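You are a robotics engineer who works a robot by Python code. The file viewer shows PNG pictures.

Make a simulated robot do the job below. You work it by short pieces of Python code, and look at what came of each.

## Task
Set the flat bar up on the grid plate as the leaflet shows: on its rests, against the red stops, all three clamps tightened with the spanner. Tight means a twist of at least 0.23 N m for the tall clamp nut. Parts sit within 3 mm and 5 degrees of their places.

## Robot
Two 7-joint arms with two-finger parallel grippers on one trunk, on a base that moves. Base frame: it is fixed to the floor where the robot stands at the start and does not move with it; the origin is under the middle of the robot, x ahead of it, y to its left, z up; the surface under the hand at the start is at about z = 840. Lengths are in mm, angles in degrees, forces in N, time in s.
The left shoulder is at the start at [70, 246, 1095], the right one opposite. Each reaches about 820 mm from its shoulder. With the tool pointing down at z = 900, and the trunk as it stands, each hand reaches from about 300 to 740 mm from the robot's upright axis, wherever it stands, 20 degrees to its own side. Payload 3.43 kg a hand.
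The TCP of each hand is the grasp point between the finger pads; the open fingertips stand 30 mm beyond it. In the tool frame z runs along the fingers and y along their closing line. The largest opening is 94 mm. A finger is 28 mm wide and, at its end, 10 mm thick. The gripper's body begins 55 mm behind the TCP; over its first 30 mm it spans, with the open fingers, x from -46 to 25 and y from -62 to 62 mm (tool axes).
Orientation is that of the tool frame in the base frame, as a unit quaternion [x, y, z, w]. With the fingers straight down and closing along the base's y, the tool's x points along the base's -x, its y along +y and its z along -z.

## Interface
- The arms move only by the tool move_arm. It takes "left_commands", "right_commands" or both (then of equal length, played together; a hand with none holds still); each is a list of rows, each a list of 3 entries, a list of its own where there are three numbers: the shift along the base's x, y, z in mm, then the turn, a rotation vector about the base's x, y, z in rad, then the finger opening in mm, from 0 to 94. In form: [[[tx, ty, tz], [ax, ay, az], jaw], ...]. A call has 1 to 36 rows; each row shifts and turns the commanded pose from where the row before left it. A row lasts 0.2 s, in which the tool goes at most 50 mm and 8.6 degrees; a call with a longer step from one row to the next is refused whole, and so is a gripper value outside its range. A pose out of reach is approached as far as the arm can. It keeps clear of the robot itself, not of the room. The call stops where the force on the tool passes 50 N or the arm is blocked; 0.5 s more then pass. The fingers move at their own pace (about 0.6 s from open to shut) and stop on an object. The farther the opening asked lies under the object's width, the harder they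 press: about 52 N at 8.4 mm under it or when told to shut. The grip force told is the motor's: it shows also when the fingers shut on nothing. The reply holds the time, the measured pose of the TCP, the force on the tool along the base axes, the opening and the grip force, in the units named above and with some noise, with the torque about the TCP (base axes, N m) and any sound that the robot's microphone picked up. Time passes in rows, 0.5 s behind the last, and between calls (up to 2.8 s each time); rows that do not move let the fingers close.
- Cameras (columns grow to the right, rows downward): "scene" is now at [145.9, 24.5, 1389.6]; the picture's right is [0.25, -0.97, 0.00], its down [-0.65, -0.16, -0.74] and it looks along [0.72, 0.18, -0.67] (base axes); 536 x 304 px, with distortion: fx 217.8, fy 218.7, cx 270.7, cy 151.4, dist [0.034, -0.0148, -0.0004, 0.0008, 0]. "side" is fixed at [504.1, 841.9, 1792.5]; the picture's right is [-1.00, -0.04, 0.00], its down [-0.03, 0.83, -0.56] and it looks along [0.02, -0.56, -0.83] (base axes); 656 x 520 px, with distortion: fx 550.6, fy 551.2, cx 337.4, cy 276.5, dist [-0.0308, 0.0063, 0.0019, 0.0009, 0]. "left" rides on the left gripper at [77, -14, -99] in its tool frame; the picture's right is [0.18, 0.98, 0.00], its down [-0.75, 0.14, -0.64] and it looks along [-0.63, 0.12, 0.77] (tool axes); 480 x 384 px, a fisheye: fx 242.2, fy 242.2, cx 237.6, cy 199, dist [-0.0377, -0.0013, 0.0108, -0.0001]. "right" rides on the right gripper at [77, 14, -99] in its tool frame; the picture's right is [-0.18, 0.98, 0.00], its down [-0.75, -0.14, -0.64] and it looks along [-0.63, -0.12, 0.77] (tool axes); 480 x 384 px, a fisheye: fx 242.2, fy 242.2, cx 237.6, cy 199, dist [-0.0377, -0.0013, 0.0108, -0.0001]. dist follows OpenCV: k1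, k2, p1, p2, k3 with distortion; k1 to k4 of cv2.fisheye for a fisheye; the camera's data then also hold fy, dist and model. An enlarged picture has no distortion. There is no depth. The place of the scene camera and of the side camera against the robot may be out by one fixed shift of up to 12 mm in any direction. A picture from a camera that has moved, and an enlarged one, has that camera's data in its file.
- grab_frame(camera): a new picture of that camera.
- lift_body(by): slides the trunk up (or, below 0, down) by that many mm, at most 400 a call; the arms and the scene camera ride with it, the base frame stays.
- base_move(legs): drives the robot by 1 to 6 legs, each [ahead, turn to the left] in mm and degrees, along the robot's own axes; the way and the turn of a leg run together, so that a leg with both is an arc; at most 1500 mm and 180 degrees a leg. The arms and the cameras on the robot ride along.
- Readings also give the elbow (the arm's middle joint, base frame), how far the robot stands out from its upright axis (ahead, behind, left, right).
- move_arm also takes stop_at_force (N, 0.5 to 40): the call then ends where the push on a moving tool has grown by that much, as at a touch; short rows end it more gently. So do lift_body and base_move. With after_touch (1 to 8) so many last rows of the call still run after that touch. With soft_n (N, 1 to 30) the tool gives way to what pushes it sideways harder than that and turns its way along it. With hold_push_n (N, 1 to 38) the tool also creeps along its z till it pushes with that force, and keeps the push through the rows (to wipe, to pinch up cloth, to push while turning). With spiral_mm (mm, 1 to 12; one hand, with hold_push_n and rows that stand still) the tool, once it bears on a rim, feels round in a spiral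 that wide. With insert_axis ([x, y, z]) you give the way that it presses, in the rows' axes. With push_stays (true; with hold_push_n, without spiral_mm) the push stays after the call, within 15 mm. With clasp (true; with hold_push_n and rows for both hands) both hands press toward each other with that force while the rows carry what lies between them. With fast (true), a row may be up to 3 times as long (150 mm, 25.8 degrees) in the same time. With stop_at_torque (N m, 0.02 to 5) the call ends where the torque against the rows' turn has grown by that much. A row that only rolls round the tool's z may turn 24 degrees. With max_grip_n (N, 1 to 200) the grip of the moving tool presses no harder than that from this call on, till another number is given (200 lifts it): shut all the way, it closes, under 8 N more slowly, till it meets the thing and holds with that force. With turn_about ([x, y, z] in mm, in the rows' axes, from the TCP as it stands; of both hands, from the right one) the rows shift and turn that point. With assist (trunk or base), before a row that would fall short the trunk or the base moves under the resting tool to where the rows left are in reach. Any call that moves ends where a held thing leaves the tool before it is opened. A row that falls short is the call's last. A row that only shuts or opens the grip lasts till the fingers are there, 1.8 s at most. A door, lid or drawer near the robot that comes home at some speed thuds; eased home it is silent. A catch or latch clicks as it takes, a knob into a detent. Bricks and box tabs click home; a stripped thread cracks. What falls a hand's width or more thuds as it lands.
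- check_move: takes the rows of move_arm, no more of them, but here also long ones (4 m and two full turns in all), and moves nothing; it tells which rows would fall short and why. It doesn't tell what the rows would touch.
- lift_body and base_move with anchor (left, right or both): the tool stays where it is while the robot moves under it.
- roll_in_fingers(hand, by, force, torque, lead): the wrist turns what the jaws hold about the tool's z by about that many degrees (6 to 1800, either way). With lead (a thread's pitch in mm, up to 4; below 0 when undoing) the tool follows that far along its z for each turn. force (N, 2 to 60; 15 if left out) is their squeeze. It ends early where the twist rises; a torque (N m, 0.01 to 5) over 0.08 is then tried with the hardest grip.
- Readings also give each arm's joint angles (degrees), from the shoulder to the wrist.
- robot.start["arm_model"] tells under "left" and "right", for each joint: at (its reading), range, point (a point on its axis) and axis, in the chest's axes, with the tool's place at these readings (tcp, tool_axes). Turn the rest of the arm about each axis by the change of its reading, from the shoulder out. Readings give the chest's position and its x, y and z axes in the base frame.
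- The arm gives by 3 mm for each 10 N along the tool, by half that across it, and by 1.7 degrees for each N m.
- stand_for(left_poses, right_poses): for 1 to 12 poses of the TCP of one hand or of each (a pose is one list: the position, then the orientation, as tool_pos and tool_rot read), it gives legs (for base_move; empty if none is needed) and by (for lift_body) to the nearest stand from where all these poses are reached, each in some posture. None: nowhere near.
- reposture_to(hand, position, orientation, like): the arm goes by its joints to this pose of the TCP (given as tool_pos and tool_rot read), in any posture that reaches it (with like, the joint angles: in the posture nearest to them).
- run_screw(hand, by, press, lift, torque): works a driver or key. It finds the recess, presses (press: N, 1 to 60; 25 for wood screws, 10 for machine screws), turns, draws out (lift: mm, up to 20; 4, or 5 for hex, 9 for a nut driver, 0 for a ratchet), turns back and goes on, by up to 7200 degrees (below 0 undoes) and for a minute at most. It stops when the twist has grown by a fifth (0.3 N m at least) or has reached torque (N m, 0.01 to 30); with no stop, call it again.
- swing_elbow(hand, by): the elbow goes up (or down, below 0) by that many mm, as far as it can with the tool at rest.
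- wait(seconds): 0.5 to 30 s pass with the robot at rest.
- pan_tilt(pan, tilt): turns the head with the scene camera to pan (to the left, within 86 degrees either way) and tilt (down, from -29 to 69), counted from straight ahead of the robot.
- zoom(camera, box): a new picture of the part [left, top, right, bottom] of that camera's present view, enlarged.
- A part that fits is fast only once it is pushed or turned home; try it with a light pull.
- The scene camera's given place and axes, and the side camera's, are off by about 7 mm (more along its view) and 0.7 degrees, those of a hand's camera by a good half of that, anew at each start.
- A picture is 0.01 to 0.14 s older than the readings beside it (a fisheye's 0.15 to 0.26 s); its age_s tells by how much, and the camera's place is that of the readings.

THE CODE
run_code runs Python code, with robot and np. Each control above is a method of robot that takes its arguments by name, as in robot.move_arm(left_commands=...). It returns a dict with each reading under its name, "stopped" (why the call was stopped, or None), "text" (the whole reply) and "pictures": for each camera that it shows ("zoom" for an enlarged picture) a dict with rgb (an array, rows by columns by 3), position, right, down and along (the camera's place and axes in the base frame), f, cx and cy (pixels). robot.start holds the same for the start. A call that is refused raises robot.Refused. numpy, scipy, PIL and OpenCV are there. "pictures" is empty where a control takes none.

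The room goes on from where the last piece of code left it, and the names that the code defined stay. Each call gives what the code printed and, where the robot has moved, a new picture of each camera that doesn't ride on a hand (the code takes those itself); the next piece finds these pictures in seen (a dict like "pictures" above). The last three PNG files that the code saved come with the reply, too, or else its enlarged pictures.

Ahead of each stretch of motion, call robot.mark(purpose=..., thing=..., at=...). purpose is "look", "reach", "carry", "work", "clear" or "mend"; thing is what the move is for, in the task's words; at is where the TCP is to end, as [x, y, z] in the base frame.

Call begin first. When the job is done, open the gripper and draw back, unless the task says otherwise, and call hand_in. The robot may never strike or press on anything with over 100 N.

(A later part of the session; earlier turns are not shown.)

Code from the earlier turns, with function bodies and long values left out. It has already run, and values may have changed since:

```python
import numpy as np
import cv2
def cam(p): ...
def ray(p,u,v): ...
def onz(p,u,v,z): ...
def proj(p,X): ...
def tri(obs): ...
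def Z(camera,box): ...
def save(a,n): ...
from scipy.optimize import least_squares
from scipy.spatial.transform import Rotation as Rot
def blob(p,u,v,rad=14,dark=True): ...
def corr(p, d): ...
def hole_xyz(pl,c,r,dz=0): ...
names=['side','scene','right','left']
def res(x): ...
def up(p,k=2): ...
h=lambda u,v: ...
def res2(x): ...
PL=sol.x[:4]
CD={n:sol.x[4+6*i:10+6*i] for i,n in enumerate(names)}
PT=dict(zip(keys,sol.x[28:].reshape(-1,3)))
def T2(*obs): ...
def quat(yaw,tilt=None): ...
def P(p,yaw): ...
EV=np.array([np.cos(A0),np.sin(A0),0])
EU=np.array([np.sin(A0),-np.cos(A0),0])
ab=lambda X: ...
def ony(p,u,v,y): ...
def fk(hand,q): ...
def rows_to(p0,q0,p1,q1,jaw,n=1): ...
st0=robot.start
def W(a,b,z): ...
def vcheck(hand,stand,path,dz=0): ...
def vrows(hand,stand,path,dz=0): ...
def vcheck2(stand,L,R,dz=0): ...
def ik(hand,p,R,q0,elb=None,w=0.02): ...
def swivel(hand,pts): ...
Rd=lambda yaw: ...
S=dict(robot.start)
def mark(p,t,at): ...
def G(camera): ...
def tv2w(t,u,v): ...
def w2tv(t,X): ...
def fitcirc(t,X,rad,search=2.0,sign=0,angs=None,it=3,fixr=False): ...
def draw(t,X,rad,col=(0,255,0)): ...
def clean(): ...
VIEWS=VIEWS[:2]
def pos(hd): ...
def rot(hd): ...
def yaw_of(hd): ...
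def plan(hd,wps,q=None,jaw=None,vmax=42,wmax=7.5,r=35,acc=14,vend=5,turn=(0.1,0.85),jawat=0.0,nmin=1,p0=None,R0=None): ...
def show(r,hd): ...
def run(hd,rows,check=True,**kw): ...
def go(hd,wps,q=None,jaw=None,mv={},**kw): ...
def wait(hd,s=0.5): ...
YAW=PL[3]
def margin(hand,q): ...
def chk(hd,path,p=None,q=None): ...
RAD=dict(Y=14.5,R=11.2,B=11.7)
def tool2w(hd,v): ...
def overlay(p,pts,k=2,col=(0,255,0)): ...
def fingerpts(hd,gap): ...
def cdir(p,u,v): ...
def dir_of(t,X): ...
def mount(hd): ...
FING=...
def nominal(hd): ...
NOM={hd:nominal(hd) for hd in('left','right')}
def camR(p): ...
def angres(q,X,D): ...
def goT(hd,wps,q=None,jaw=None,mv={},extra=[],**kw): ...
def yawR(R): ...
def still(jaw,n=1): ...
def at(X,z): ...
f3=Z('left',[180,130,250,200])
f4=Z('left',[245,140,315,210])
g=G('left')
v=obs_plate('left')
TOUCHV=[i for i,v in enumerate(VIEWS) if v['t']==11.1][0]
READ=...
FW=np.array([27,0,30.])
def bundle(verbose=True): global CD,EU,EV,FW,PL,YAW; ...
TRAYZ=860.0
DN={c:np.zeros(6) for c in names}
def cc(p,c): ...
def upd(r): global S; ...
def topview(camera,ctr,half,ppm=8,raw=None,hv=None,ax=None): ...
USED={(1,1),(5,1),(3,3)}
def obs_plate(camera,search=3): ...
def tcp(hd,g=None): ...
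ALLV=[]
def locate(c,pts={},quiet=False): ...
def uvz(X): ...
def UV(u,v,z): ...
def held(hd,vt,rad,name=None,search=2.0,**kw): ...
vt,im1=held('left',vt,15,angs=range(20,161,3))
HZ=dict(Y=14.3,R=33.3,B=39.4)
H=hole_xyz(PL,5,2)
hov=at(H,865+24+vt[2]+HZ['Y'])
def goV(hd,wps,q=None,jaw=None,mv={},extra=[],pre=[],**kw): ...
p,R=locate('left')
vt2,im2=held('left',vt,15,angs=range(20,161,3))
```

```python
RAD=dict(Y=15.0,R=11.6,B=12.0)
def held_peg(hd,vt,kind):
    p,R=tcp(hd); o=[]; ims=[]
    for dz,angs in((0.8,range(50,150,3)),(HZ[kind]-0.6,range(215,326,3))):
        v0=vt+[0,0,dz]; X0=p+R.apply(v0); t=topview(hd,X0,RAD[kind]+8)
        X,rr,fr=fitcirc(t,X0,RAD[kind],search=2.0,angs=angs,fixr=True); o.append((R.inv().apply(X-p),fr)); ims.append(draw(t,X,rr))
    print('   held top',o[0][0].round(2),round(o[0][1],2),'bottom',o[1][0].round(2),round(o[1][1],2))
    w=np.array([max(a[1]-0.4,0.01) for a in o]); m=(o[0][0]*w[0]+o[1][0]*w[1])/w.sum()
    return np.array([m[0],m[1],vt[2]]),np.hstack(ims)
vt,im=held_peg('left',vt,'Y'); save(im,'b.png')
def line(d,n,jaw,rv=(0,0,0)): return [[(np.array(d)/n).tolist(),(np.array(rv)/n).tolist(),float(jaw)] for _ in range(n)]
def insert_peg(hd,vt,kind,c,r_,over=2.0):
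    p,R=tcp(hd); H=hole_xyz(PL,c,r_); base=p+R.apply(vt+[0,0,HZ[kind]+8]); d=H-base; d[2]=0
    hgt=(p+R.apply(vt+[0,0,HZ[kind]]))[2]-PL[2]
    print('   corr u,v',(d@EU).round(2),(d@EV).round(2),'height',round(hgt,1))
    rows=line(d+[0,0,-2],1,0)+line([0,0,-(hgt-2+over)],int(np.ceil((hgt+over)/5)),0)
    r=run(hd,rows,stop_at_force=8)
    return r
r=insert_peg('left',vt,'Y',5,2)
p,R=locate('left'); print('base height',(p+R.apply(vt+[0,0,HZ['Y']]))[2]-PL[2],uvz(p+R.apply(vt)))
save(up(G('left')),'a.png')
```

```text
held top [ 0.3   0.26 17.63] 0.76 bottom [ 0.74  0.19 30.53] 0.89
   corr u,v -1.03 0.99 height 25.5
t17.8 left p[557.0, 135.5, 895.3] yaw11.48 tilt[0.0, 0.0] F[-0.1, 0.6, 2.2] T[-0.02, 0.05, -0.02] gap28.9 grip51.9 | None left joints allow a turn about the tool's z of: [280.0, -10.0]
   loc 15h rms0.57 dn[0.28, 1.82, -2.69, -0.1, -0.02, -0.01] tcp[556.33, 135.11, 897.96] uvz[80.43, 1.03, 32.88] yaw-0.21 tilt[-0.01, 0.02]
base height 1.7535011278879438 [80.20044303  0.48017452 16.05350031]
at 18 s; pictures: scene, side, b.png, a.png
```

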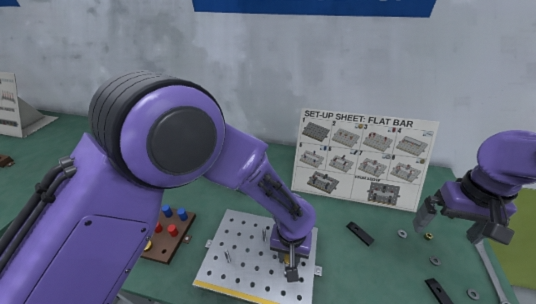

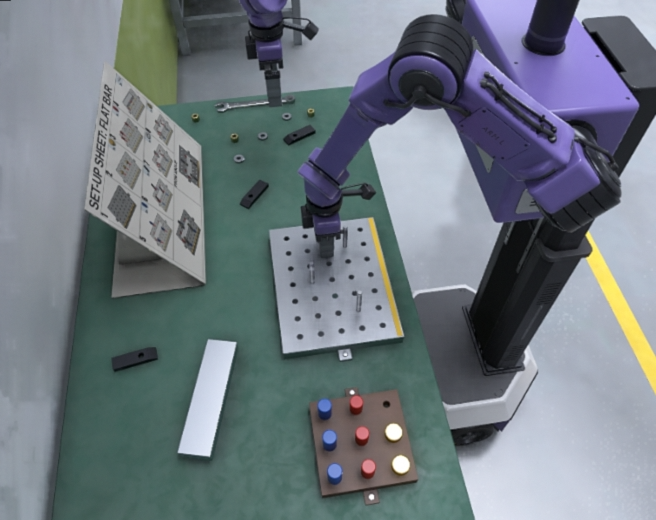

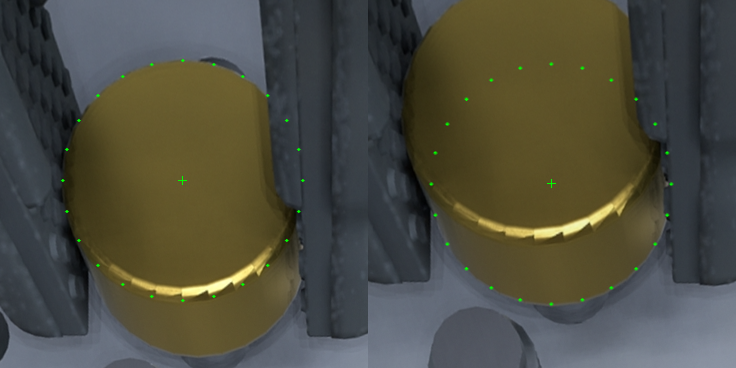

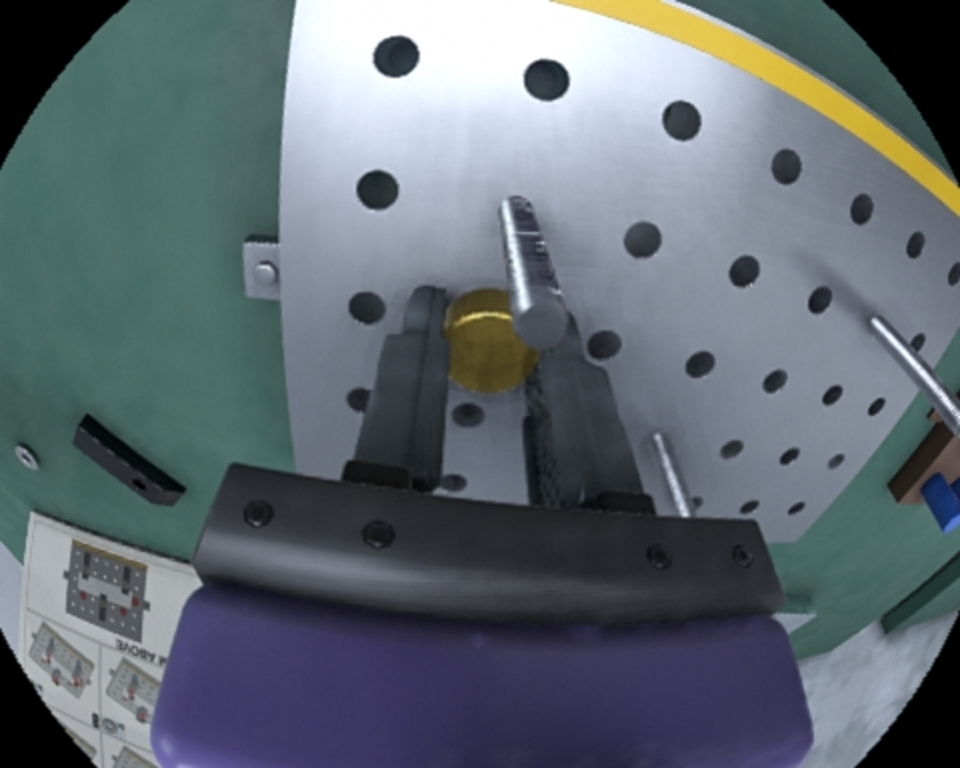

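```python
OPEN=dict(Y=42,R=35,B=36); TIP=dict(Y=2.0,R=17.0,B=20.0)   # fingertip height over the peg's base
def seated(hd,vt,kind,c,r_):
    wait(hd); p,R=locate(hd); b=uvz(p+R.apply(vt+[0,0,HZ[kind]])); print('   base at',b.round(2),'want',(40*(c-3),40*(r_-2)))
    return b
def fetch_peg(hd,k,jaw0):
    kind=k[0]; p,R=tcp(hd); g=at(PT[k],TRAYZ+30+TIP[kind])
    mark('clear',{'Y':'rest','R':'red stop','B':'blue post'}[kind],at(p,975))
    run(hd,still(jaw0))
    mark('reach',{'Y':'rest','R':'red stop','B':'blue post'}[kind],g)
    rows=plan(hd,[at(p,985),at(g,975),g],quat(YAW),OPEN[kind],p0=p,R0=R,r=45,vend=3,acc=12,jawat=0.2)+still(OPEN[kind])
    run(hd,rows)
b=seated('left',vt,'Y',5,2); USED.add((5,2))
if abs(b[2])<0.8:
    fetch_peg('left','Y1',42)
    p,R=locate('left',pts={'Y0':(PT['Y0'],14.3),'Y1':(PT['Y1'],14.3)}); print(uvz(PT['Y1']))
    save(up(G('left')),'a.png')
```

```text
t18.3 left p[557.0, 135.5, 895.3] yaw11.48 tilt[0.0, 0.0] F[-0.1, 0.0, 2.0] T[-0.03, 0.0, 0.02] gap28.9 grip51.5 | None
   loc 22h rms0.48 dn[0.22, 0.14, -0.72, -0.11, -0.03, 0.01] tcp[556.34, 135.04, 895.38] uvz[80.5, 1.02, 30.31] yaw-0.21 tilt[-0.01, 0.03]
   base at [80.27  0.48 -0.82] want (80, 0)
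at 18 s; pictures: scene, side, 238_zoom.png, 239_zoom.png, 240_zoom.png
```

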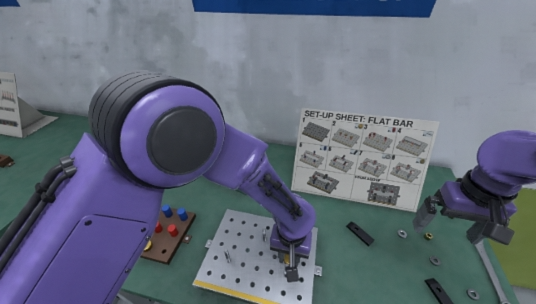

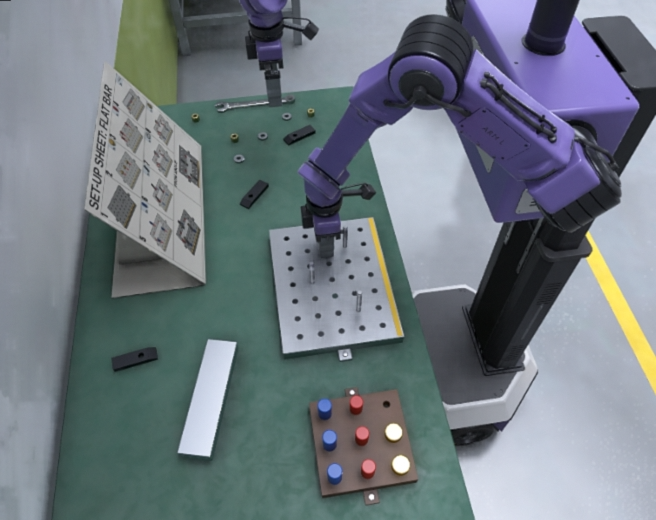

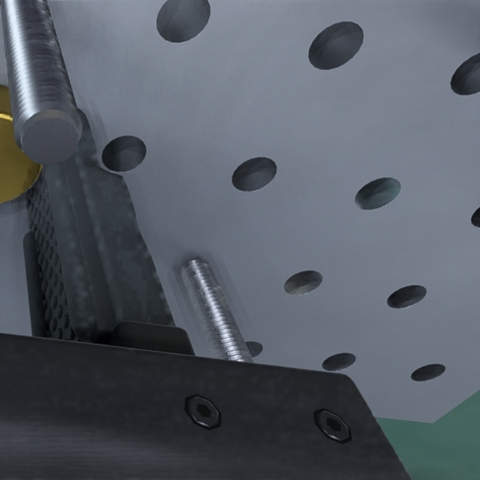

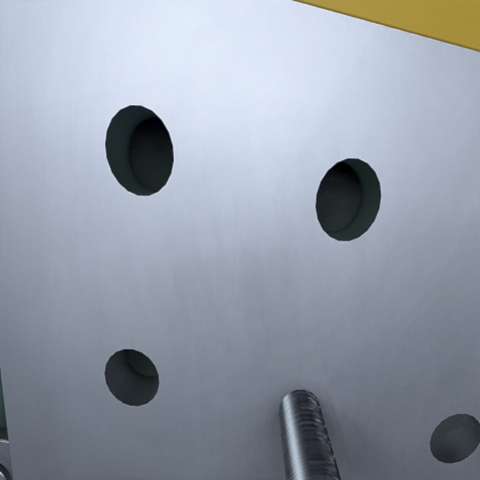

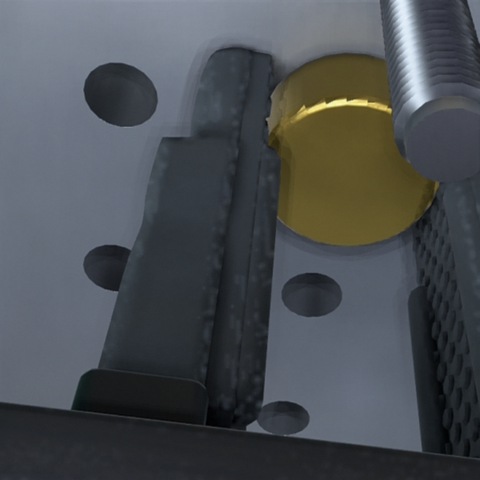

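```python
fetch_peg('left','Y1',42)
p,R=locate('left',pts={'Y0':(PT['Y0'],14.3),'Y1':(PT['Y1'],14.3)}); print(uvz(PT['Y1']))
save(G('left'),'a.png')
```

```text
t18.9 left p[556.6, 136.0, 895.3] yaw11.48 tilt[0.0, 0.0] F[0.1, -0.4, 4.1] T[-0.13, 0.01, 0.0] gap41.8 grip0.1 | None left joints allow a turn about the tool's z of: [280.0, -10.0]
t22.7 left p[418.9, 527.7, 891.4] yaw11.82 tilt[0.02, -0.23] F[-2.2, -0.2, 1.5] T[0.09, -0.03, 0.01] gap41.8 grip0.6 | None left joints allow a turn about the tool's z of: [210.0, -250.0]
   loc 0h rms0.86 dn[1.13, 1.81, -0.45, -0.03, 0.02, 0.04] tcp[418.97, 528.53, 891.18] uvz[-332.59, -54.3, 26.1] yaw0.13 tilt[0.13, 0.0]
[-330.14727981  -55.03282221    8.93651099]
at 23 s; pictures: scene, side, a.png
```

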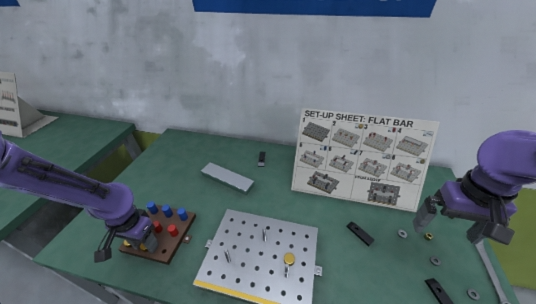

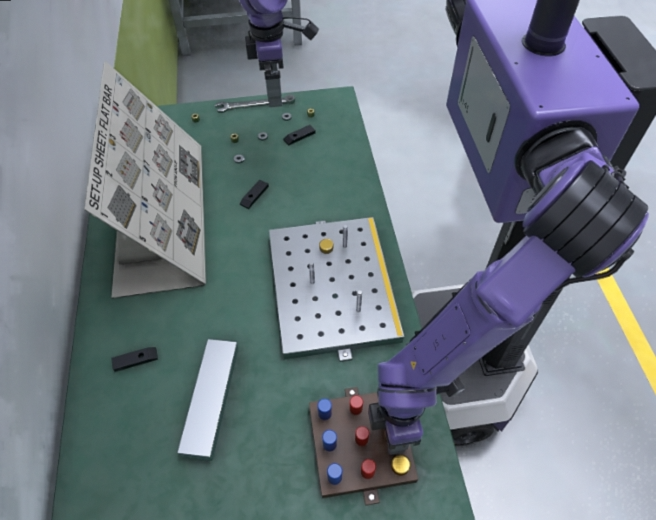

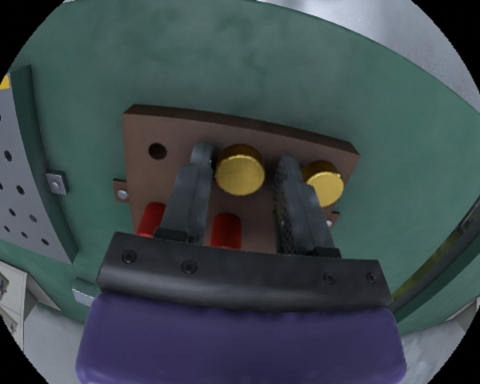

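```python
NAME={'Y':'rest','R':'red stop','B':'blue post'}
BIAS_P=np.array([1.3,-0.4,1.2]); BIAS_T=np.array([-1.8,0.5,-0.8])
def dvec(b): return b[0]*EU+b[1]*EV+np.array([0,0,b[2]])
def carry_peg(hd,k,c,r_,top=995):
    kind=k[0]; p,R=tcp(hd); g=at(PT[k],TRAYZ+30+TIP[kind])
    mark('reach',NAME[kind],g)
    run(hd,line(g-p,1,OPEN[kind])+still(0))
    vt=np.array([0,0,30+TIP[kind]-HZ[kind]]); H=hole_xyz(PL,c,r_); hov=at(H,PL[2]+22+30+TIP[kind])
    mark('carry',NAME[kind],at(H,PL[2]+30+TIP[kind]))
    top=top+TIP[kind]-2
    run(hd,plan(hd,[at(g,top),at(hov,top)-dvec([*BIAS_P[:2],0]),hov-dvec(BIAS_P)],quat(YAW),p0=g,R0=R,r=45,vend=3,acc=12)+still(0))
    p,R=locate(hd); print('   want',uvz(hov).round(1))
    vt,im=held_peg(hd,vt,kind); save(im,'b.png'); return vt
def insert_peg(hd,vt,kind,c,r_,over=2.0):
    p,R=tcp(hd); H=hole_xyz(PL,c,r_); base=p+R.apply(vt+[0,0,HZ[kind]+8]); d=H-base; d[2]=0
    hgt=(p+R.apply(vt+[0,0,HZ[kind]]))[2]-PL[2]
    print('   corr u,v',(d@EU).round(2),(d@EV).round(2),'height',round(hgt,1))
    rows=line(d+[0,0,-3],1,0)+line([0,0,-(hgt-3+over)],int(np.ceil((hgt+over-3)/5)),0)+still(0,2)
    r=run(hd,rows,stop_at_force=8)
    if r['stopped']: wait(hd)
    p,R=locate(hd); b=uvz(p+R.apply(vt+[0,0,HZ[kind]])); print('   base at',b.round(2),'want',(40*(c-3),40*(r_-2)))
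    return b
def fetch_peg(hd,k,jaw0,was='Y'):
    kind=k[0]; p,R=tcp(hd); g=at(PT[k],TRAYZ+30+TIP[kind]+0.5)-dvec(BIAS_T)
    mark('clear',NAME[was],at(p,975))
    run(hd,still(jaw0))
    mark('reach',NAME[kind],g)
    rows=plan(hd,[at(p,985),at(g,975),g],quat(YAW),OPEN[kind],p0=p,R0=R,r=45,vend=3,acc=12,jawat=0.2)+still(OPEN[kind])
    run(hd,rows)
vt=carry_peg('left','Y1',3,2)
b=insert_peg('left',vt,'Y',3,2); USED.add((3,2)); save(G('left'),'a.png')
```

```text
t23.5 left p[419.0, 524.4, 891.4] yaw11.82 tilt[0.01, -0.11] F[-0.6, 2.9, -0.2] T[0.03, 0.01, 0.03] gap28.8 grip51.5 | None left joints allow a turn about the tool's z of: [210.0, -250.0]
t27.0 left p[538.2, 213.7, 918.9] yaw11.25 tilt[0.1, 0.13] F[0.7, 0.1, -1.4] T[0.01, -0.01, -0.04] gap28.8 grip52.0 | None left joints allow a turn about the tool's z of: [270.0, -50.0]
   loc 22h rms0.22 dn[0.5, -0.42, -0.23, 0.05, -0.02, -0.02] tcp[538.19, 212.83, 918.69] uvz[0.65, -1.1, 53.61] yaw-0.25 tilt[-0.1, 0.19]
   want [ 0.  0. 54.]
   held top [-1.91  0.36 18.51] 0.94 bottom [-1.2   0.09 31.4 ] 0.95
   corr u,v -0.36 -0.58 height 21.6
t28.8 left p[539.6, 213.4, 895.2] yaw11.25 tilt[0.1, 0.13] F[-0.4, 1.1, 3.3] T[-0.07, 0.02, -0.01] gap28.8 grip52.5 | None left joints allow a turn about the tool's z of: [270.0, -50.0]
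   loc 21h rms0.26 dn[-0.68, -0.94, -0.33, 0.04, 0.01, -0.06] tcp[539.0, 213.52, 895.77] uvz[0.14, -0.17, 30.7] yaw-0.26 tilt[-0.07, 0.23]
   base at [-0.12  1.51 -1.29] want (0, 0)
at 29 s; pictures: scene, side, b.png, a.png
```

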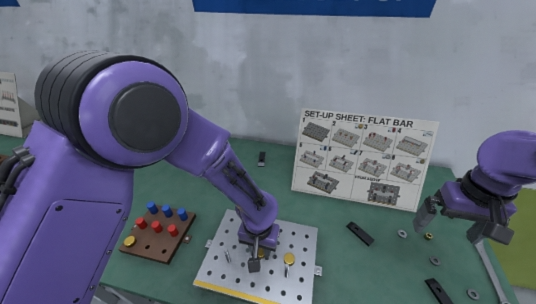

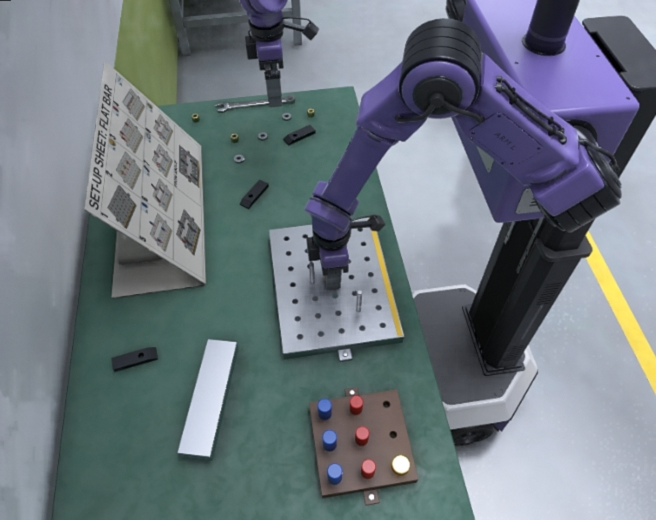

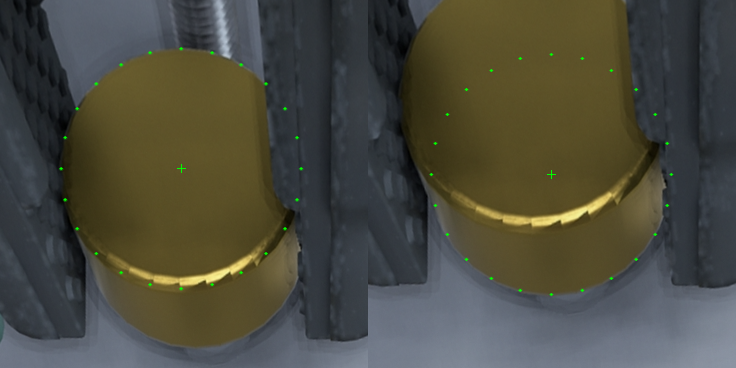

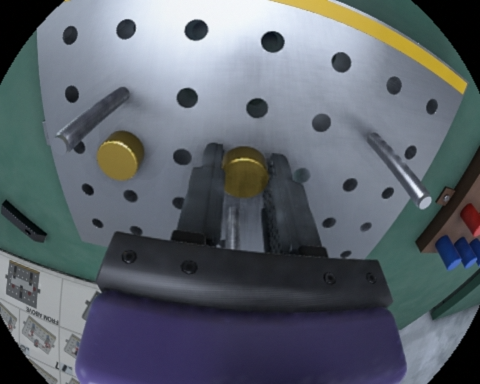

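```python
TIP['Y']=2.5
fetch_peg('left','Y0',42)
p,R=locate('left',pts={'Y0':(PT['Y0'],14.3)}); print(uvz(PT['Y0']))
assert np.linalg.norm((p-PT['Y0'])[:2])<4
vt=carry_peg('left','Y0',1,2)
b=insert_peg('left',vt,'Y',1,2); USED.add((1,2)); save(G('left'),'a.png')
```

```text
t29.4 left p[539.4, 213.1, 894.7] yaw11.25 tilt[0.11, 0.01] F[-1.8, -0.4, 2.8] T[-0.04, 0.04, -0.01] gap41.8 grip0.1 | None left joints allow a turn about the tool's z of: [270.0, -50.0]
t33.2 left p[407.4, 577.3, 890.0] yaw11.82 tilt[-0.11, -0.01] F[-0.2, 0.2, -0.8] T[-0.02, -0.03, 0.0] gap41.8 grip0.2 | None left joints allow a turn about the tool's z of: [190.0, -250.0]
   loc 0h rms0.34 dn[-0.86, 1.64, 0.69, -0.03, -0.02, -0.0] tcp[407.44, 576.78, 890.54] uvz[-382.17, -55.89, 25.46] yaw0.19 tilt[-0.07, -0.15]
[-385.09091879  -54.87178217    9.47611785]
t34.2 left p[407.9, 581.0, 893.2] yaw11.71 tilt[-0.13, 0.1] F[0.3, 0.5, 0.3] T[-0.01, -0.01, -0.03] gap28.4 grip52.3 | None left joints allow a turn about the tool's z of: [190.0, -250.0]
t37.8 left p[522.9, 294.4, 920.7] yaw11.71 tilt[-0.01, 0.11] F[0.2, -0.5, -0.5] T[0.01, -0.02, -0.01] gap28.4 grip51.5 | None left joints allow a turn about the tool's z of: [260.0, -80.0]
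   loc 22h rms0.27 dn[-0.44, -0.66, -0.52, 0.03, 0.07, -0.07] tcp[521.45, 293.63, 921.65] uvz[-81.87, -1.22, 56.57] yaw0.19 tilt[-0.05, 0.05]
   want [-80.    0.   54.5]
   held top [-2.07  0.09 19.  ] 0.88 bottom [-1.77e+00 -2.00e-02  3.19e+01] 0.89
   corr u,v 1.94 -0.72 height 24.1
t39.6 left p[521.8, 291.3, 897.0] yaw11.71 tilt[0.0, 0.0] F[0.9, 0.5, 3.6] T[-0.02, 0.02, -0.02] gap28.4 grip51.8 | None left joints allow a turn about the tool's z of: [260.0, -90.0]
   loc 20h rms0.44 dn[-1.0, 0.19, 0.74, -0.04, 0.01, -0.07] tcp[521.33, 291.88, 897.24] uvz[-80.18, -1.69, 32.16] yaw0.20 tilt[-0.05, 0.06]
   base at [-80.24   0.26  -0.33] want (-80, 0)
at 40 s; pictures: scene, side, b.png, a.png
```

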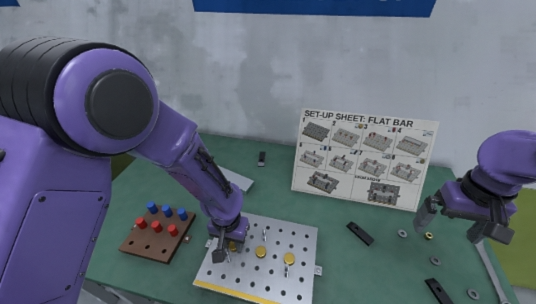

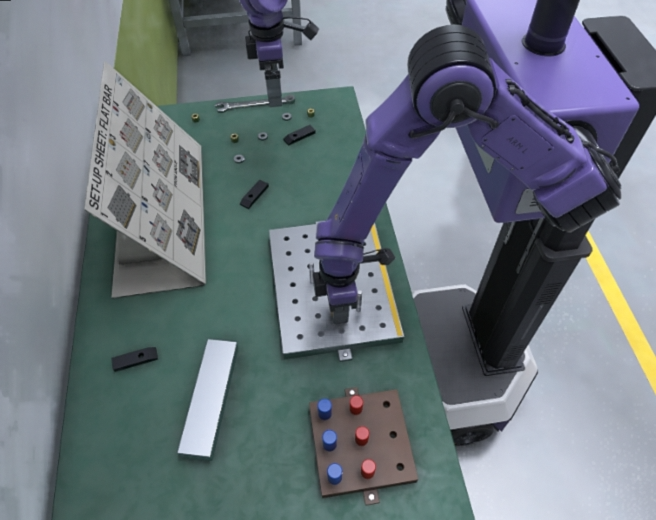

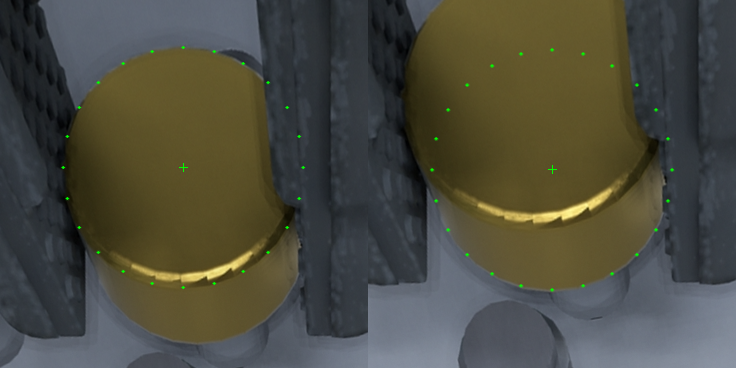

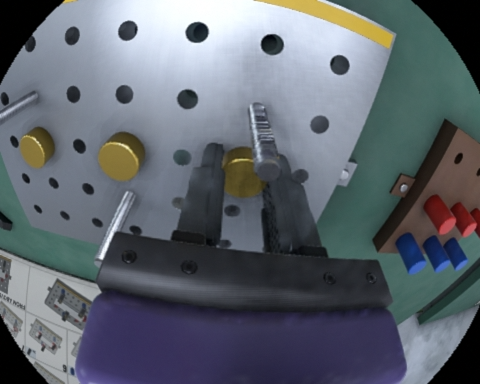

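```python
BIAS_P=np.zeros(3); BIAS_T=np.zeros(3)
fetch_peg('left','R2',42)
p,R=locate('left',pts={'R2':(PT['R2'],11.2)}); print(uvz(PT['R2']))
assert np.linalg.norm((p-PT['R2'])[:2])<4
vt=carry_peg('left','R2',5,3,top=985)
b=insert_peg('left',vt,'R',5,3); USED.add((5,3)); save(G('left'),'a.png')
```

```text
t41.0 left p[522.0, 291.2, 896.9] yaw11.71 tilt[0.0, 0.0] F[0.4, 0.2, 0.0] T[-0.02, -0.01, -0.04] gap42.7 grip0.1 | None left joints allow a turn about the tool's z of: [260.0, -90.0]
t43.8 left p[484.9, 486.8, 903.9] yaw11.71 tilt[0.0, 0.0] F[0.6, 0.4, -0.8] T[0.04, 0.01, 0.04] gap34.8 grip0.0 | None left joints allow a turn about the tool's z of: [220.0, -230.0]
   loc 6h rms0.14 dn[-0.68, 1.11, -0.89, 0.01, -0.01, -0.1] tcp[484.74, 485.73, 904.74] uvz[-277.42, 1.5, 39.66] yaw0.18 tilt[-0.01, -0.05]
[-2.75132439e+02  2.55448712e-01  2.81755106e+01]
t44.6 left p[485.6, 482.9, 906.1] yaw11.25 tilt[-0.01, 0.11] F[-0.1, 0.1, -0.5] T[-0.03, 0.0, 0.0] gap21.8 grip52.1 | None left joints allow a turn about the tool's z of: [220.0, -230.0]
t48.3 left p[597.2, 142.9, 932.8] yaw11.25 tilt[0.01, -0.11] F[0.0, -0.2, -1.7] T[0.01, -0.01, 0.02] gap21.8 grip51.6 | None left joints allow a turn about the tool's z of: [270.0, -20.0]
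   loc 19h rms0.29 dn[-0.56, 0.84, -0.56, -0.04, 0.04, 0.11] tcp[595.94, 141.98, 934.28] uvz[81.68, 41.21, 69.21] yaw-0.32 tilt[0.09, 0.1]
   want [80. 40. 69.]
   held top [-1.94  0.72 14.5 ] 0.94 bottom [-0.96  0.33 46.4 ] 1.0
   corr u,v -1.26 -2.73 height 22.2
t49.8 left p[594.4, 143.5, 925.3] yaw11.25 tilt[0.01, -0.11] F[0.2, 0.0, 0.1] T[-0.01, -0.05, -0.05] gap21.8 grip52.3 | stopped in row 5 (left hand): the force on the tool changed by as much as was asked; the commanded pose now lies on the row's line, as far along as the tool got left joints allow a turn about the tool's z of: [270.0, -20.0] stopped in row 5 (left hand): the force on the tool changed by as much as was asked; the commanded pose now lies on the row's line, as far along as the tool got
t50.3 left p[592.7, 142.1, 925.0] yaw11.25 tilt[0.0, 0.0] F[-0.2, 0.1, 1.4] T[0.02, -0.02, 0.04] gap21.8 grip51.9 | None
   loc 19h rms0.34 dn[0.9, 0.32, 1.47, 0.05, 0.01, 0.07] tcp[591.92, 142.84, 925.49] uvz[80.02, 37.44, 60.42] yaw-0.32 tilt[0.05, 0.1]
   base at [79.56 38.94 13.42] want (80, 40)
at 50 s; pictures: scene, side, b.png, a.png
```

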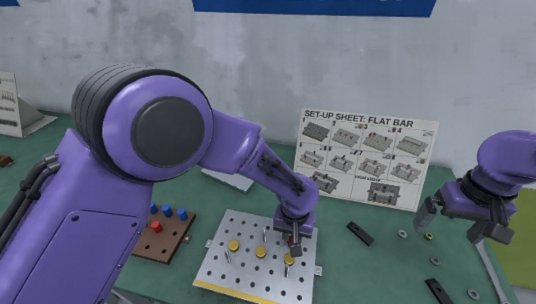

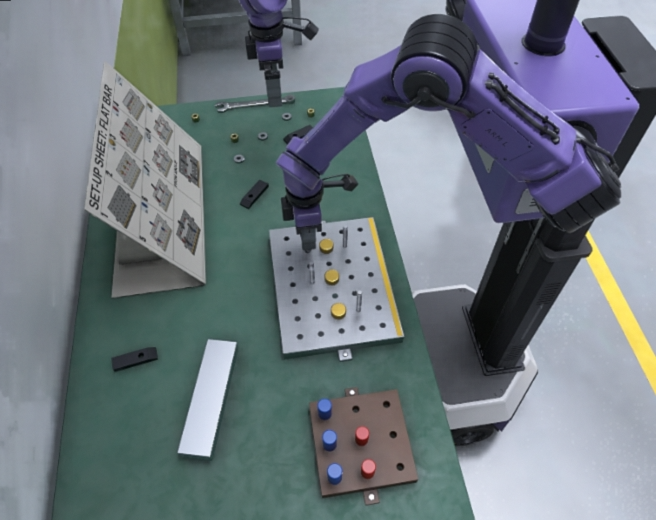

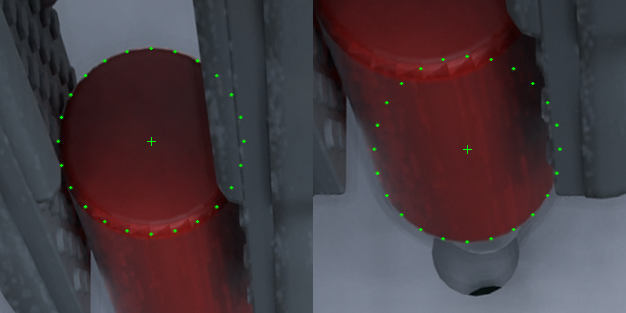

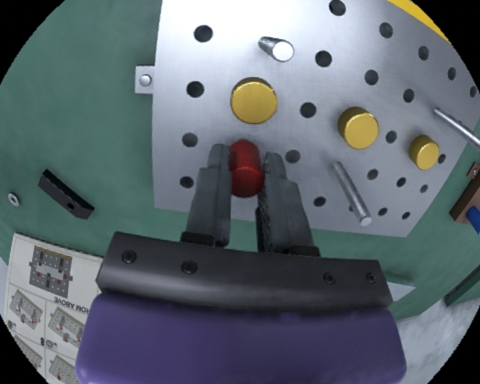

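```python
H=hole_xyz(PL,5,3); t=topview('left',H,16,ppm=20); save(draw(t,H,6.2),'a.png')
```

```text
at 50 s; pictures: a.png
```

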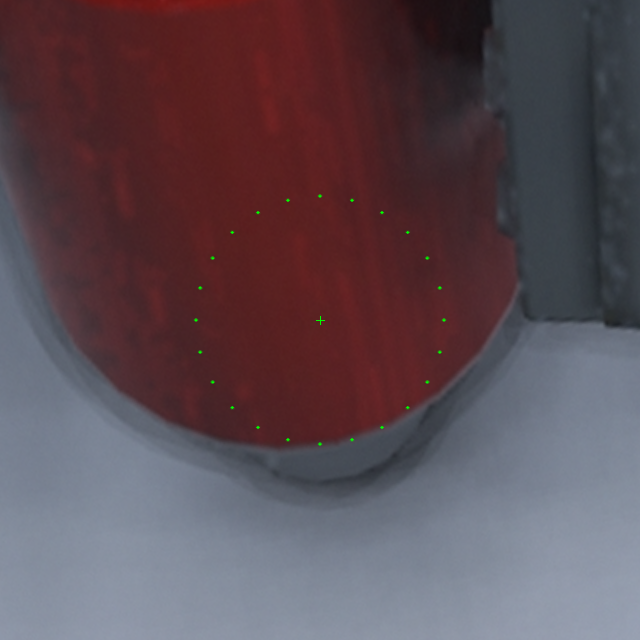

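```python
p0,R0=tcp('left')
X,rr,fr=fitcirc(t,H-2*EV+0.5*EU,5.8,search=1.2,angs=range(245,310,3),fixr=True); print(uvz(X),fr,R0.inv().apply(X-p0))
mark('mend','red stop',at(H,PL[2]+47))
rows=line(dvec([-0.2,2.0,0.6]),1,0)+still(0)+line([0,0,-16],4,0)+still(0,2)
r=run('left',rows,stop_at_force=8)
if r['stopped']: wait('left')
p,R=locate('left'); print(uvz(p+R.apply(vt+[0,0,HZ['R']])))
save(G('left'),'a.png')
```

```text
[79.66968079 37.6667769   0.        ] 0.7272727272727273 [-0.12403572  0.411195   60.41809188]
t52.0 left p[595.7, 142.5, 909.9] yaw11.25 tilt[0.01, -0.11] F[0.2, -1.1, -0.5] T[0.01, 0.0, 0.02] gap21.8 grip51.7 | None left joints allow a turn about the tool's z of: [270.0, -20.0]
   loc 17h rms0.32 dn[0.28, -0.26, -0.08, -0.07, -0.1, -0.06] tcp[594.67, 143.15, 909.99] uvz[80.27, 40.19, 44.92] yaw-0.30 tilt[0.04, 0.08]
[79.79667188 41.68345896 -2.07917286]
at 52 s; pictures: scene, side, a.png
```

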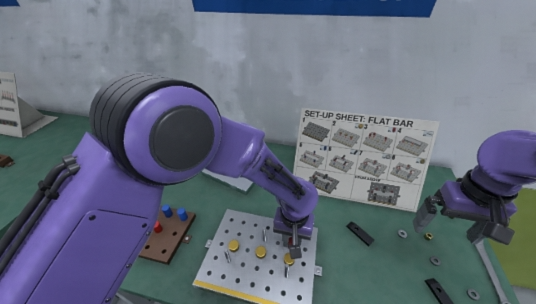

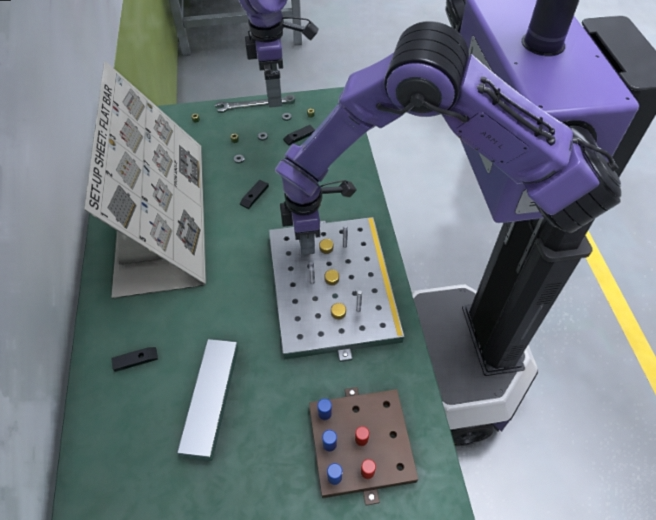

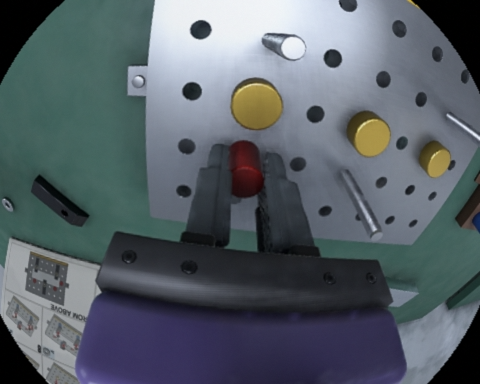

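```python
p,R=tcp('left'); vs=np.array([0,0.4,uvz(p)[2]-HZ['R']]); v_,_=held_peg('left',vs,'R'); print(uvz(p+R.apply(v_)))
def tray_marks(k):
    d={}
    for j in ['Y0','Y1','Y2','R0','R1','R2','B0','B1','B2']:
        if j in GONE:
            if abs(int(j[1])-int(k[1]))<=2 and 'YRB'.index(j[0])<='YRB'.index(k[0]): d[j+'h']=(at(PT[j],TRAYZ),6.2)
    return d
GONE={'Y0','Y1','Y2','R2'}
def locate(c,pts={},quiet=False):
    v=obs_plate(c); raw=G(c); q=cc(raw,c)
    for k,(X,rad) in pts.items():
        uv=proj(q,X)[0]
        if not(12<uv[0]<raw['rgb'].shape[1]-12 and 12<uv[1]<raw['rgb'].shape[0]-12): continue
        t=topview(c,X,rad+7,raw=raw); X2,rr,fr=fitcirc(t,X,rad,search=2.5)
        if fr>(0.75 if k.endswith('h') else 0.5) and abs(rr-rad)<0.5: v['pts'][k]=dir_of(t,X2)
    Xs=np.array([hole_xyz(PL,*k) for k in v['holes']]+[pts[k][0] for k in v['pts']]).reshape(-1,3)
    Ds=np.array([o[0] for o in v['holes'].values()]+list(v['pts'].values())).reshape(-1,3)
    sg=np.repeat([0.02]*len(v['holes'])+[0.08]*len(v['pts']),3)
    def f(dn):
        qn=corr(v['cam'],dn); o=[dn[:3]/0.8,dn[3:]/0.08]
        if len(Xs): o.append(angres(corr(qn,CD[c]),Xs,Ds)/sg)
        if c in NOM: o.append((qn['position']-camR(qn)@camR(NOM[c]).T@NOM[c]['position']-pos(c))/0.8)
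        return np.concatenate(o)
    s=least_squares(f,np.zeros(6),loss='soft_l1',f_scale=2); DN[c]=s.x
    if c in NOM: READ[c,S['time']]=(pos(c),None)
    if len(v['holes'])>5: ALLV.append(v)
    rms=s.fun[6:6+3*len(Xs)].std() if len(Xs) else 0
    if c in NOM:
        p,R=tcp(c)
        if not quiet: print(f"   loc {len(v['holes'])}h {len(v['pts'])}p rms{rms:.2f} dn{s.x.round(2).tolist()} tcp{p.round(2).tolist()} uvz{uvz(p).round(2).tolist()} yaw{yawR(R)-YAW:.2f} tilt{np.degrees([R.as_matrix()[:,2]@EU,R.as_matrix()[:,2]@EV]).round(2).tolist()}")
        return p,R
    elif not quiet: print(c,len(v['holes']),rms,s.x.round(2))
def carry_peg(hd,k,c,r_,top=985):
    kind=k[0]; p,R=locate(hd,pts={**tray_marks(k),k:(PT[k],RAD[kind]-0.4)}); g=at(PT[k],TRAYZ+30+TIP[kind]); print('   want',uvz(g).round(1))
    assert np.linalg.norm((p-g)[:2])<4.5
    mark('reach',NAME[kind],g)
    run(hd,line(g-p,1,OPEN[kind])+still(0))
    g,R=locate(hd,pts=tray_marks(k)); GONE.add(k)
    vt=R.inv().apply(PT[k]-g); vt[2]=g[2]-TRAYZ-HZ[kind]; print('   vt by place',vt.round(2))
    H=hole_xyz(PL,c,r_); hov=at(H,PL[2]+21+30+TIP[kind])
    mark('carry',NAME[kind],at(H,PL[2]+30+TIP[kind]))
    top=top+TIP[kind]-2
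    run(hd,plan(hd,[at(g,top),at(hov,top),hov],quat(YAW),p0=g,R0=R,r=45,vend=3,acc=12)+still(0))
    p,R=locate(hd); print('   want',uvz(hov).round(1))
    vt,im=held_peg(hd,vt,kind); save(im,'b.png'); return vt
fetch_peg('left','R1',35,'R')
vt=carry_peg('left','R1',1,3)
```

```text
held top [-0.1   0.29 12.42] 0.94 bottom [ 0.43  0.43 44.32] 0.84
[79.93043061 40.07445703 33.29956345]
t52.6 left p[595.0, 141.9, 909.2] yaw11.25 tilt[0.01, -0.11] F[-0.1, 0.0, -0.2] T[-0.02, -0.04, -0.04] gap34.7 grip0.0 | None left joints allow a turn about the tool's z of: [270.0, -20.0]
t56.4 left p[472.1, 535.9, 907.7] yaw11.25 tilt[0.01, -0.11] F[-0.9, -0.8, 0.4] T[-0.02, 0.0, 0.02] gap34.7 grip0.1 | None left joints allow a turn about the tool's z of: [220.0, -230.0]
   loc 4h 5p rms0.49 dn[0.53, 2.05, -0.68, -0.0, -0.09, 0.03] tcp[470.9, 535.41, 908.91] uvz[-328.88, -2.06, 43.84] yaw-0.32 tilt[0.14, 0.08]
   want [-3.301e+02  1.000e-01  4.190e+01]
t57.1 left p[472.4, 537.8, 907.2] yaw11.71 tilt[-0.1, -0.13] F[-2.2, -2.6, 2.7] T[-0.05, 0.05, 0.0] gap21.8 grip52.4 | None left joints allow a turn about the tool's z of: [220.0, -230.0]
   loc 4h 2p rms0.24 dn[-0.11, -0.91, 1.0, -0.01, -0.02, 0.06] tcp[472.2, 536.98, 907.04] uvz[-330.15, -0.47, 41.96] yaw0.06 tilt[0.1, -0.06]
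   vt by place [-6.300e-01  1.000e-02  1.374e+01]
t60.1 left p[566.8, 301.6, 932.4] yaw11.71 tilt[0.01, -0.11] F[0.7, 0.8, -0.6] T[0.01, -0.01, 0.0] gap21.8 grip52.1 | None left joints allow a turn about the tool's z of: [250.0, -120.0]
   loc 17h 0p rms0.24 dn[-0.34, 1.66, -0.27, 0.04, -0.04, 0.07] tcp[565.94, 302.02, 934.84] uvz[-81.13, 44.04, 69.76] yaw0.09 tilt[0.12, -0.01]
   want [-80.  40.  68.]
   held top [-1.96  0.18 14.54] 0.91 bottom [-1.87  0.06 46.44] 1.0
at 60 s; pictures: scene, side, b.png
```

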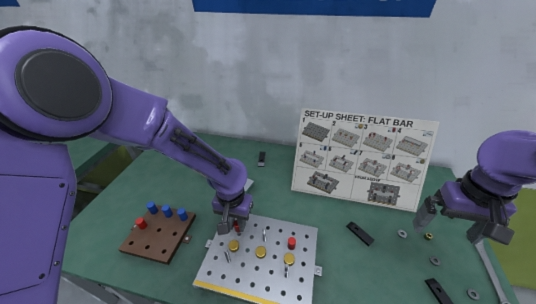

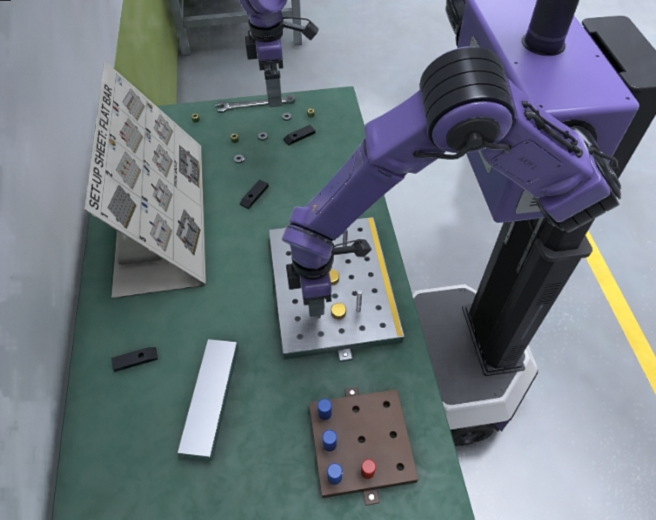

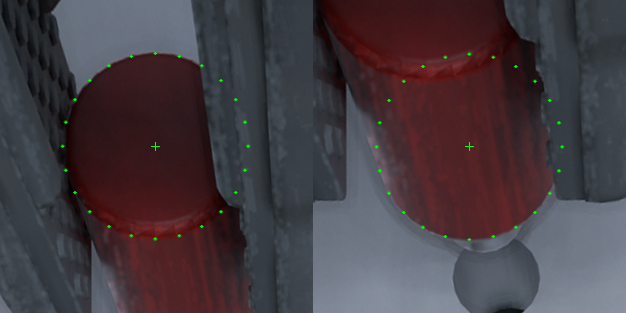

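```python
vt[0]=-2.1
b=insert_peg('left',vt,'R',1,3,over=2.5); save(G('left'),'a.png')
```

```text
corr u,v 1.13 -6.13 height 22.7
t62.1 left p[561.6, 299.0, 911.7] yaw11.71 tilt[0.44, 0.16] F[1.8, 0.2, -1.9] T[0.03, -0.13, -0.01] gap21.8 grip52.2 | stopped in row 7 (left hand): the force on the tool changed by as much as was asked; the commanded pose now lies on the row's line, as far along as the tool got left joints allow a turn about the tool's z of: [250.0, -130.0] stopped in row 7 (left hand): the force on the tool changed by as much as was asked; the commanded pose now lies on the row's line, as far along as the tool got
t62.6 left p[561.6, 299.0, 911.8] yaw11.71 tilt[0.56, 0.17] F[2.1, 0.6, -2.2] T[0.03, -0.07, 0.01] gap21.8 grip51.7 | None
   loc 15h 0p rms0.53 dn[-1.1, -0.08, -0.41, -0.03, 0.03, 0.03] tcp[559.99, 299.17, 912.1] uvz[-79.53, 37.64, 47.03] yaw0.13 tilt[-0.01, 0.62]
   base at [-7.966e+01  4.025e+01  1.000e-02] want (-80, 40)
at 63 s; pictures: scene, side, a.png
```

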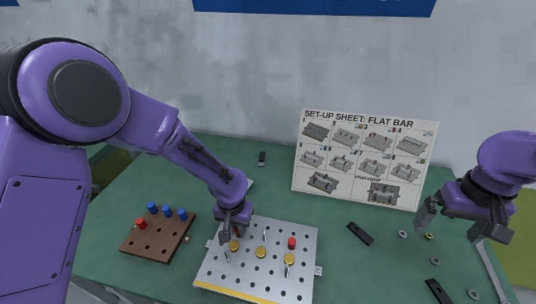

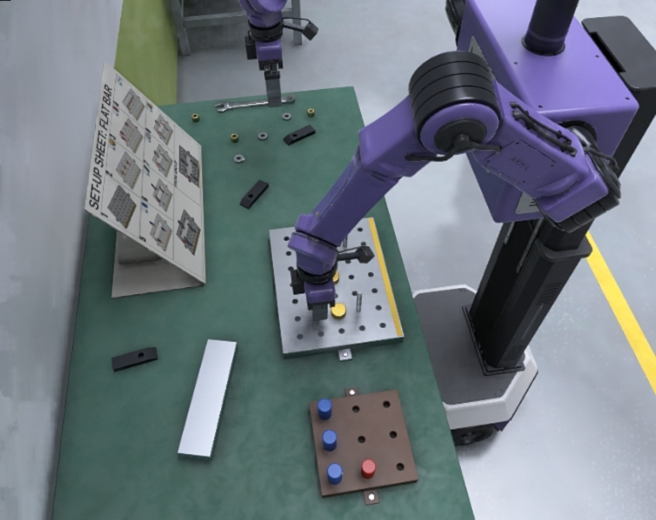

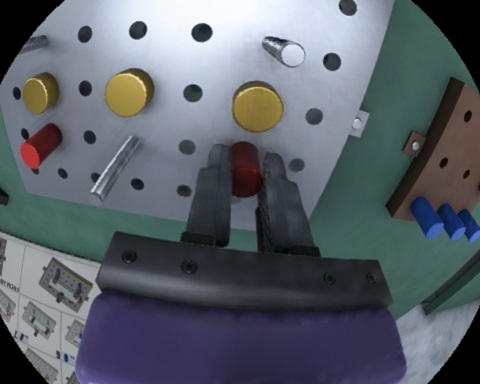

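```python
USED.add((1,3))
fetch_peg('left','R0',35,'R')
vt=carry_peg('left','R0',0,2)
b=insert_peg('left',vt,'R',0,2,over=2.5); save(G('left'),'a.png')
```

```text
t63.1 left p[558.8, 298.3, 912.4] yaw11.71 tilt[0.56, 0.17] F[0.1, 0.0, -1.5] T[0.04, 0.0, -0.01] gap34.7 grip0.1 | None left joints allow a turn about the tool's z of: [250.0, -130.0]
t66.5 left p[463.1, 590.1, 906.2] yaw11.59 tilt[-0.11, -0.01] F[-0.4, 0.4, 0.2] T[0.01, -0.03, -0.01] gap34.7 grip0.0 | None left joints allow a turn about the tool's z of: [200.0, -230.0]
   loc 1h 6p rms0.58 dn[-0.03, 0.19, 0.07, -0.0, 0.0, -0.07] tcp[462.3, 589.29, 905.86] uvz[-383.38, 0.37, 40.78] yaw-0.03 tilt[0.06, -0.08]
   want [-3.852e+02  1.000e-01  4.190e+01]
t67.2 left p[462.0, 592.0, 906.5] yaw11.59 tilt[-0.11, -0.01] F[0.0, -0.7, 0.2] T[-0.05, -0.01, 0.05] gap21.8 grip52.1 | None left joints allow a turn about the tool's z of: [200.0, -230.0]
   loc 1h 5p rms0.54 dn[-0.11, 0.31, 0.67, 0.0, -0.01, 0.04] tcp[461.08, 591.24, 906.76] uvz[-385.54, -0.43, 41.69] yaw-0.04 tilt[0.04, -0.01]
   vt by place [-0.57 -0.36 13.46]
t70.2 left p[516.4, 334.2, 935.8] yaw11.59 tilt[-0.13, 0.1] F[1.0, -1.0, -1.7] T[-0.04, 0.01, -0.05] gap21.8 grip52.2 | None left joints allow a turn about the tool's z of: [250.0, -150.0]
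   loc 17h 0p rms0.37 dn[0.36, 1.88, -1.3, 0.07, -0.09, -0.1] tcp[514.68, 334.03, 937.29] uvz[-122.8, 0.27, 72.21] yaw0.03 tilt[-0.02, -0.02]
   want [-120.    0.   68.]
   held top [-0.87  0.13 14.26] 0.91 bottom [-0.96  0.13 46.16] 1.0
   corr u,v 2.95 -1.17 height 25.4
t72.2 left p[515.4, 330.4, 911.2] yaw11.59 tilt[0.0, 0.0] F[0.6, 0.3, -1.2] T[0.0, -0.05, 0.0] gap21.8 grip52.0 | stopped in row 8 (left hand): the force on the tool changed by as much as was asked; the commanded pose now lies on the row's line, as far along as the tool got left joints allow a turn about the tool's z of: [250.0, -150.0] stopped in row 8 (left hand): the force on the tool changed by as much as was asked; the commanded pose now lies on the row's line, as far along as the tool got
t72.7 left p[515.4, 330.4, 911.4] yaw11.59 tilt[-0.11, -0.01] F[0.6, 0.2, -1.0] T[-0.02, -0.01, 0.02] gap21.8 grip51.9 | None
   loc 16h 0p rms0.30 dn[-1.28, 0.77, 0.41, -0.12, -0.03, 0.05] tcp[514.13, 330.48, 912.28] uvz[-119.43, -0.98, 47.2] yaw0.01 tilt[-0.07, -0.01]
   base at [-1.1961e+02 -7.0000e-02  4.4000e-01] want (-120, 0)
at 73 s; pictures: scene, side, b.png, a.png
```

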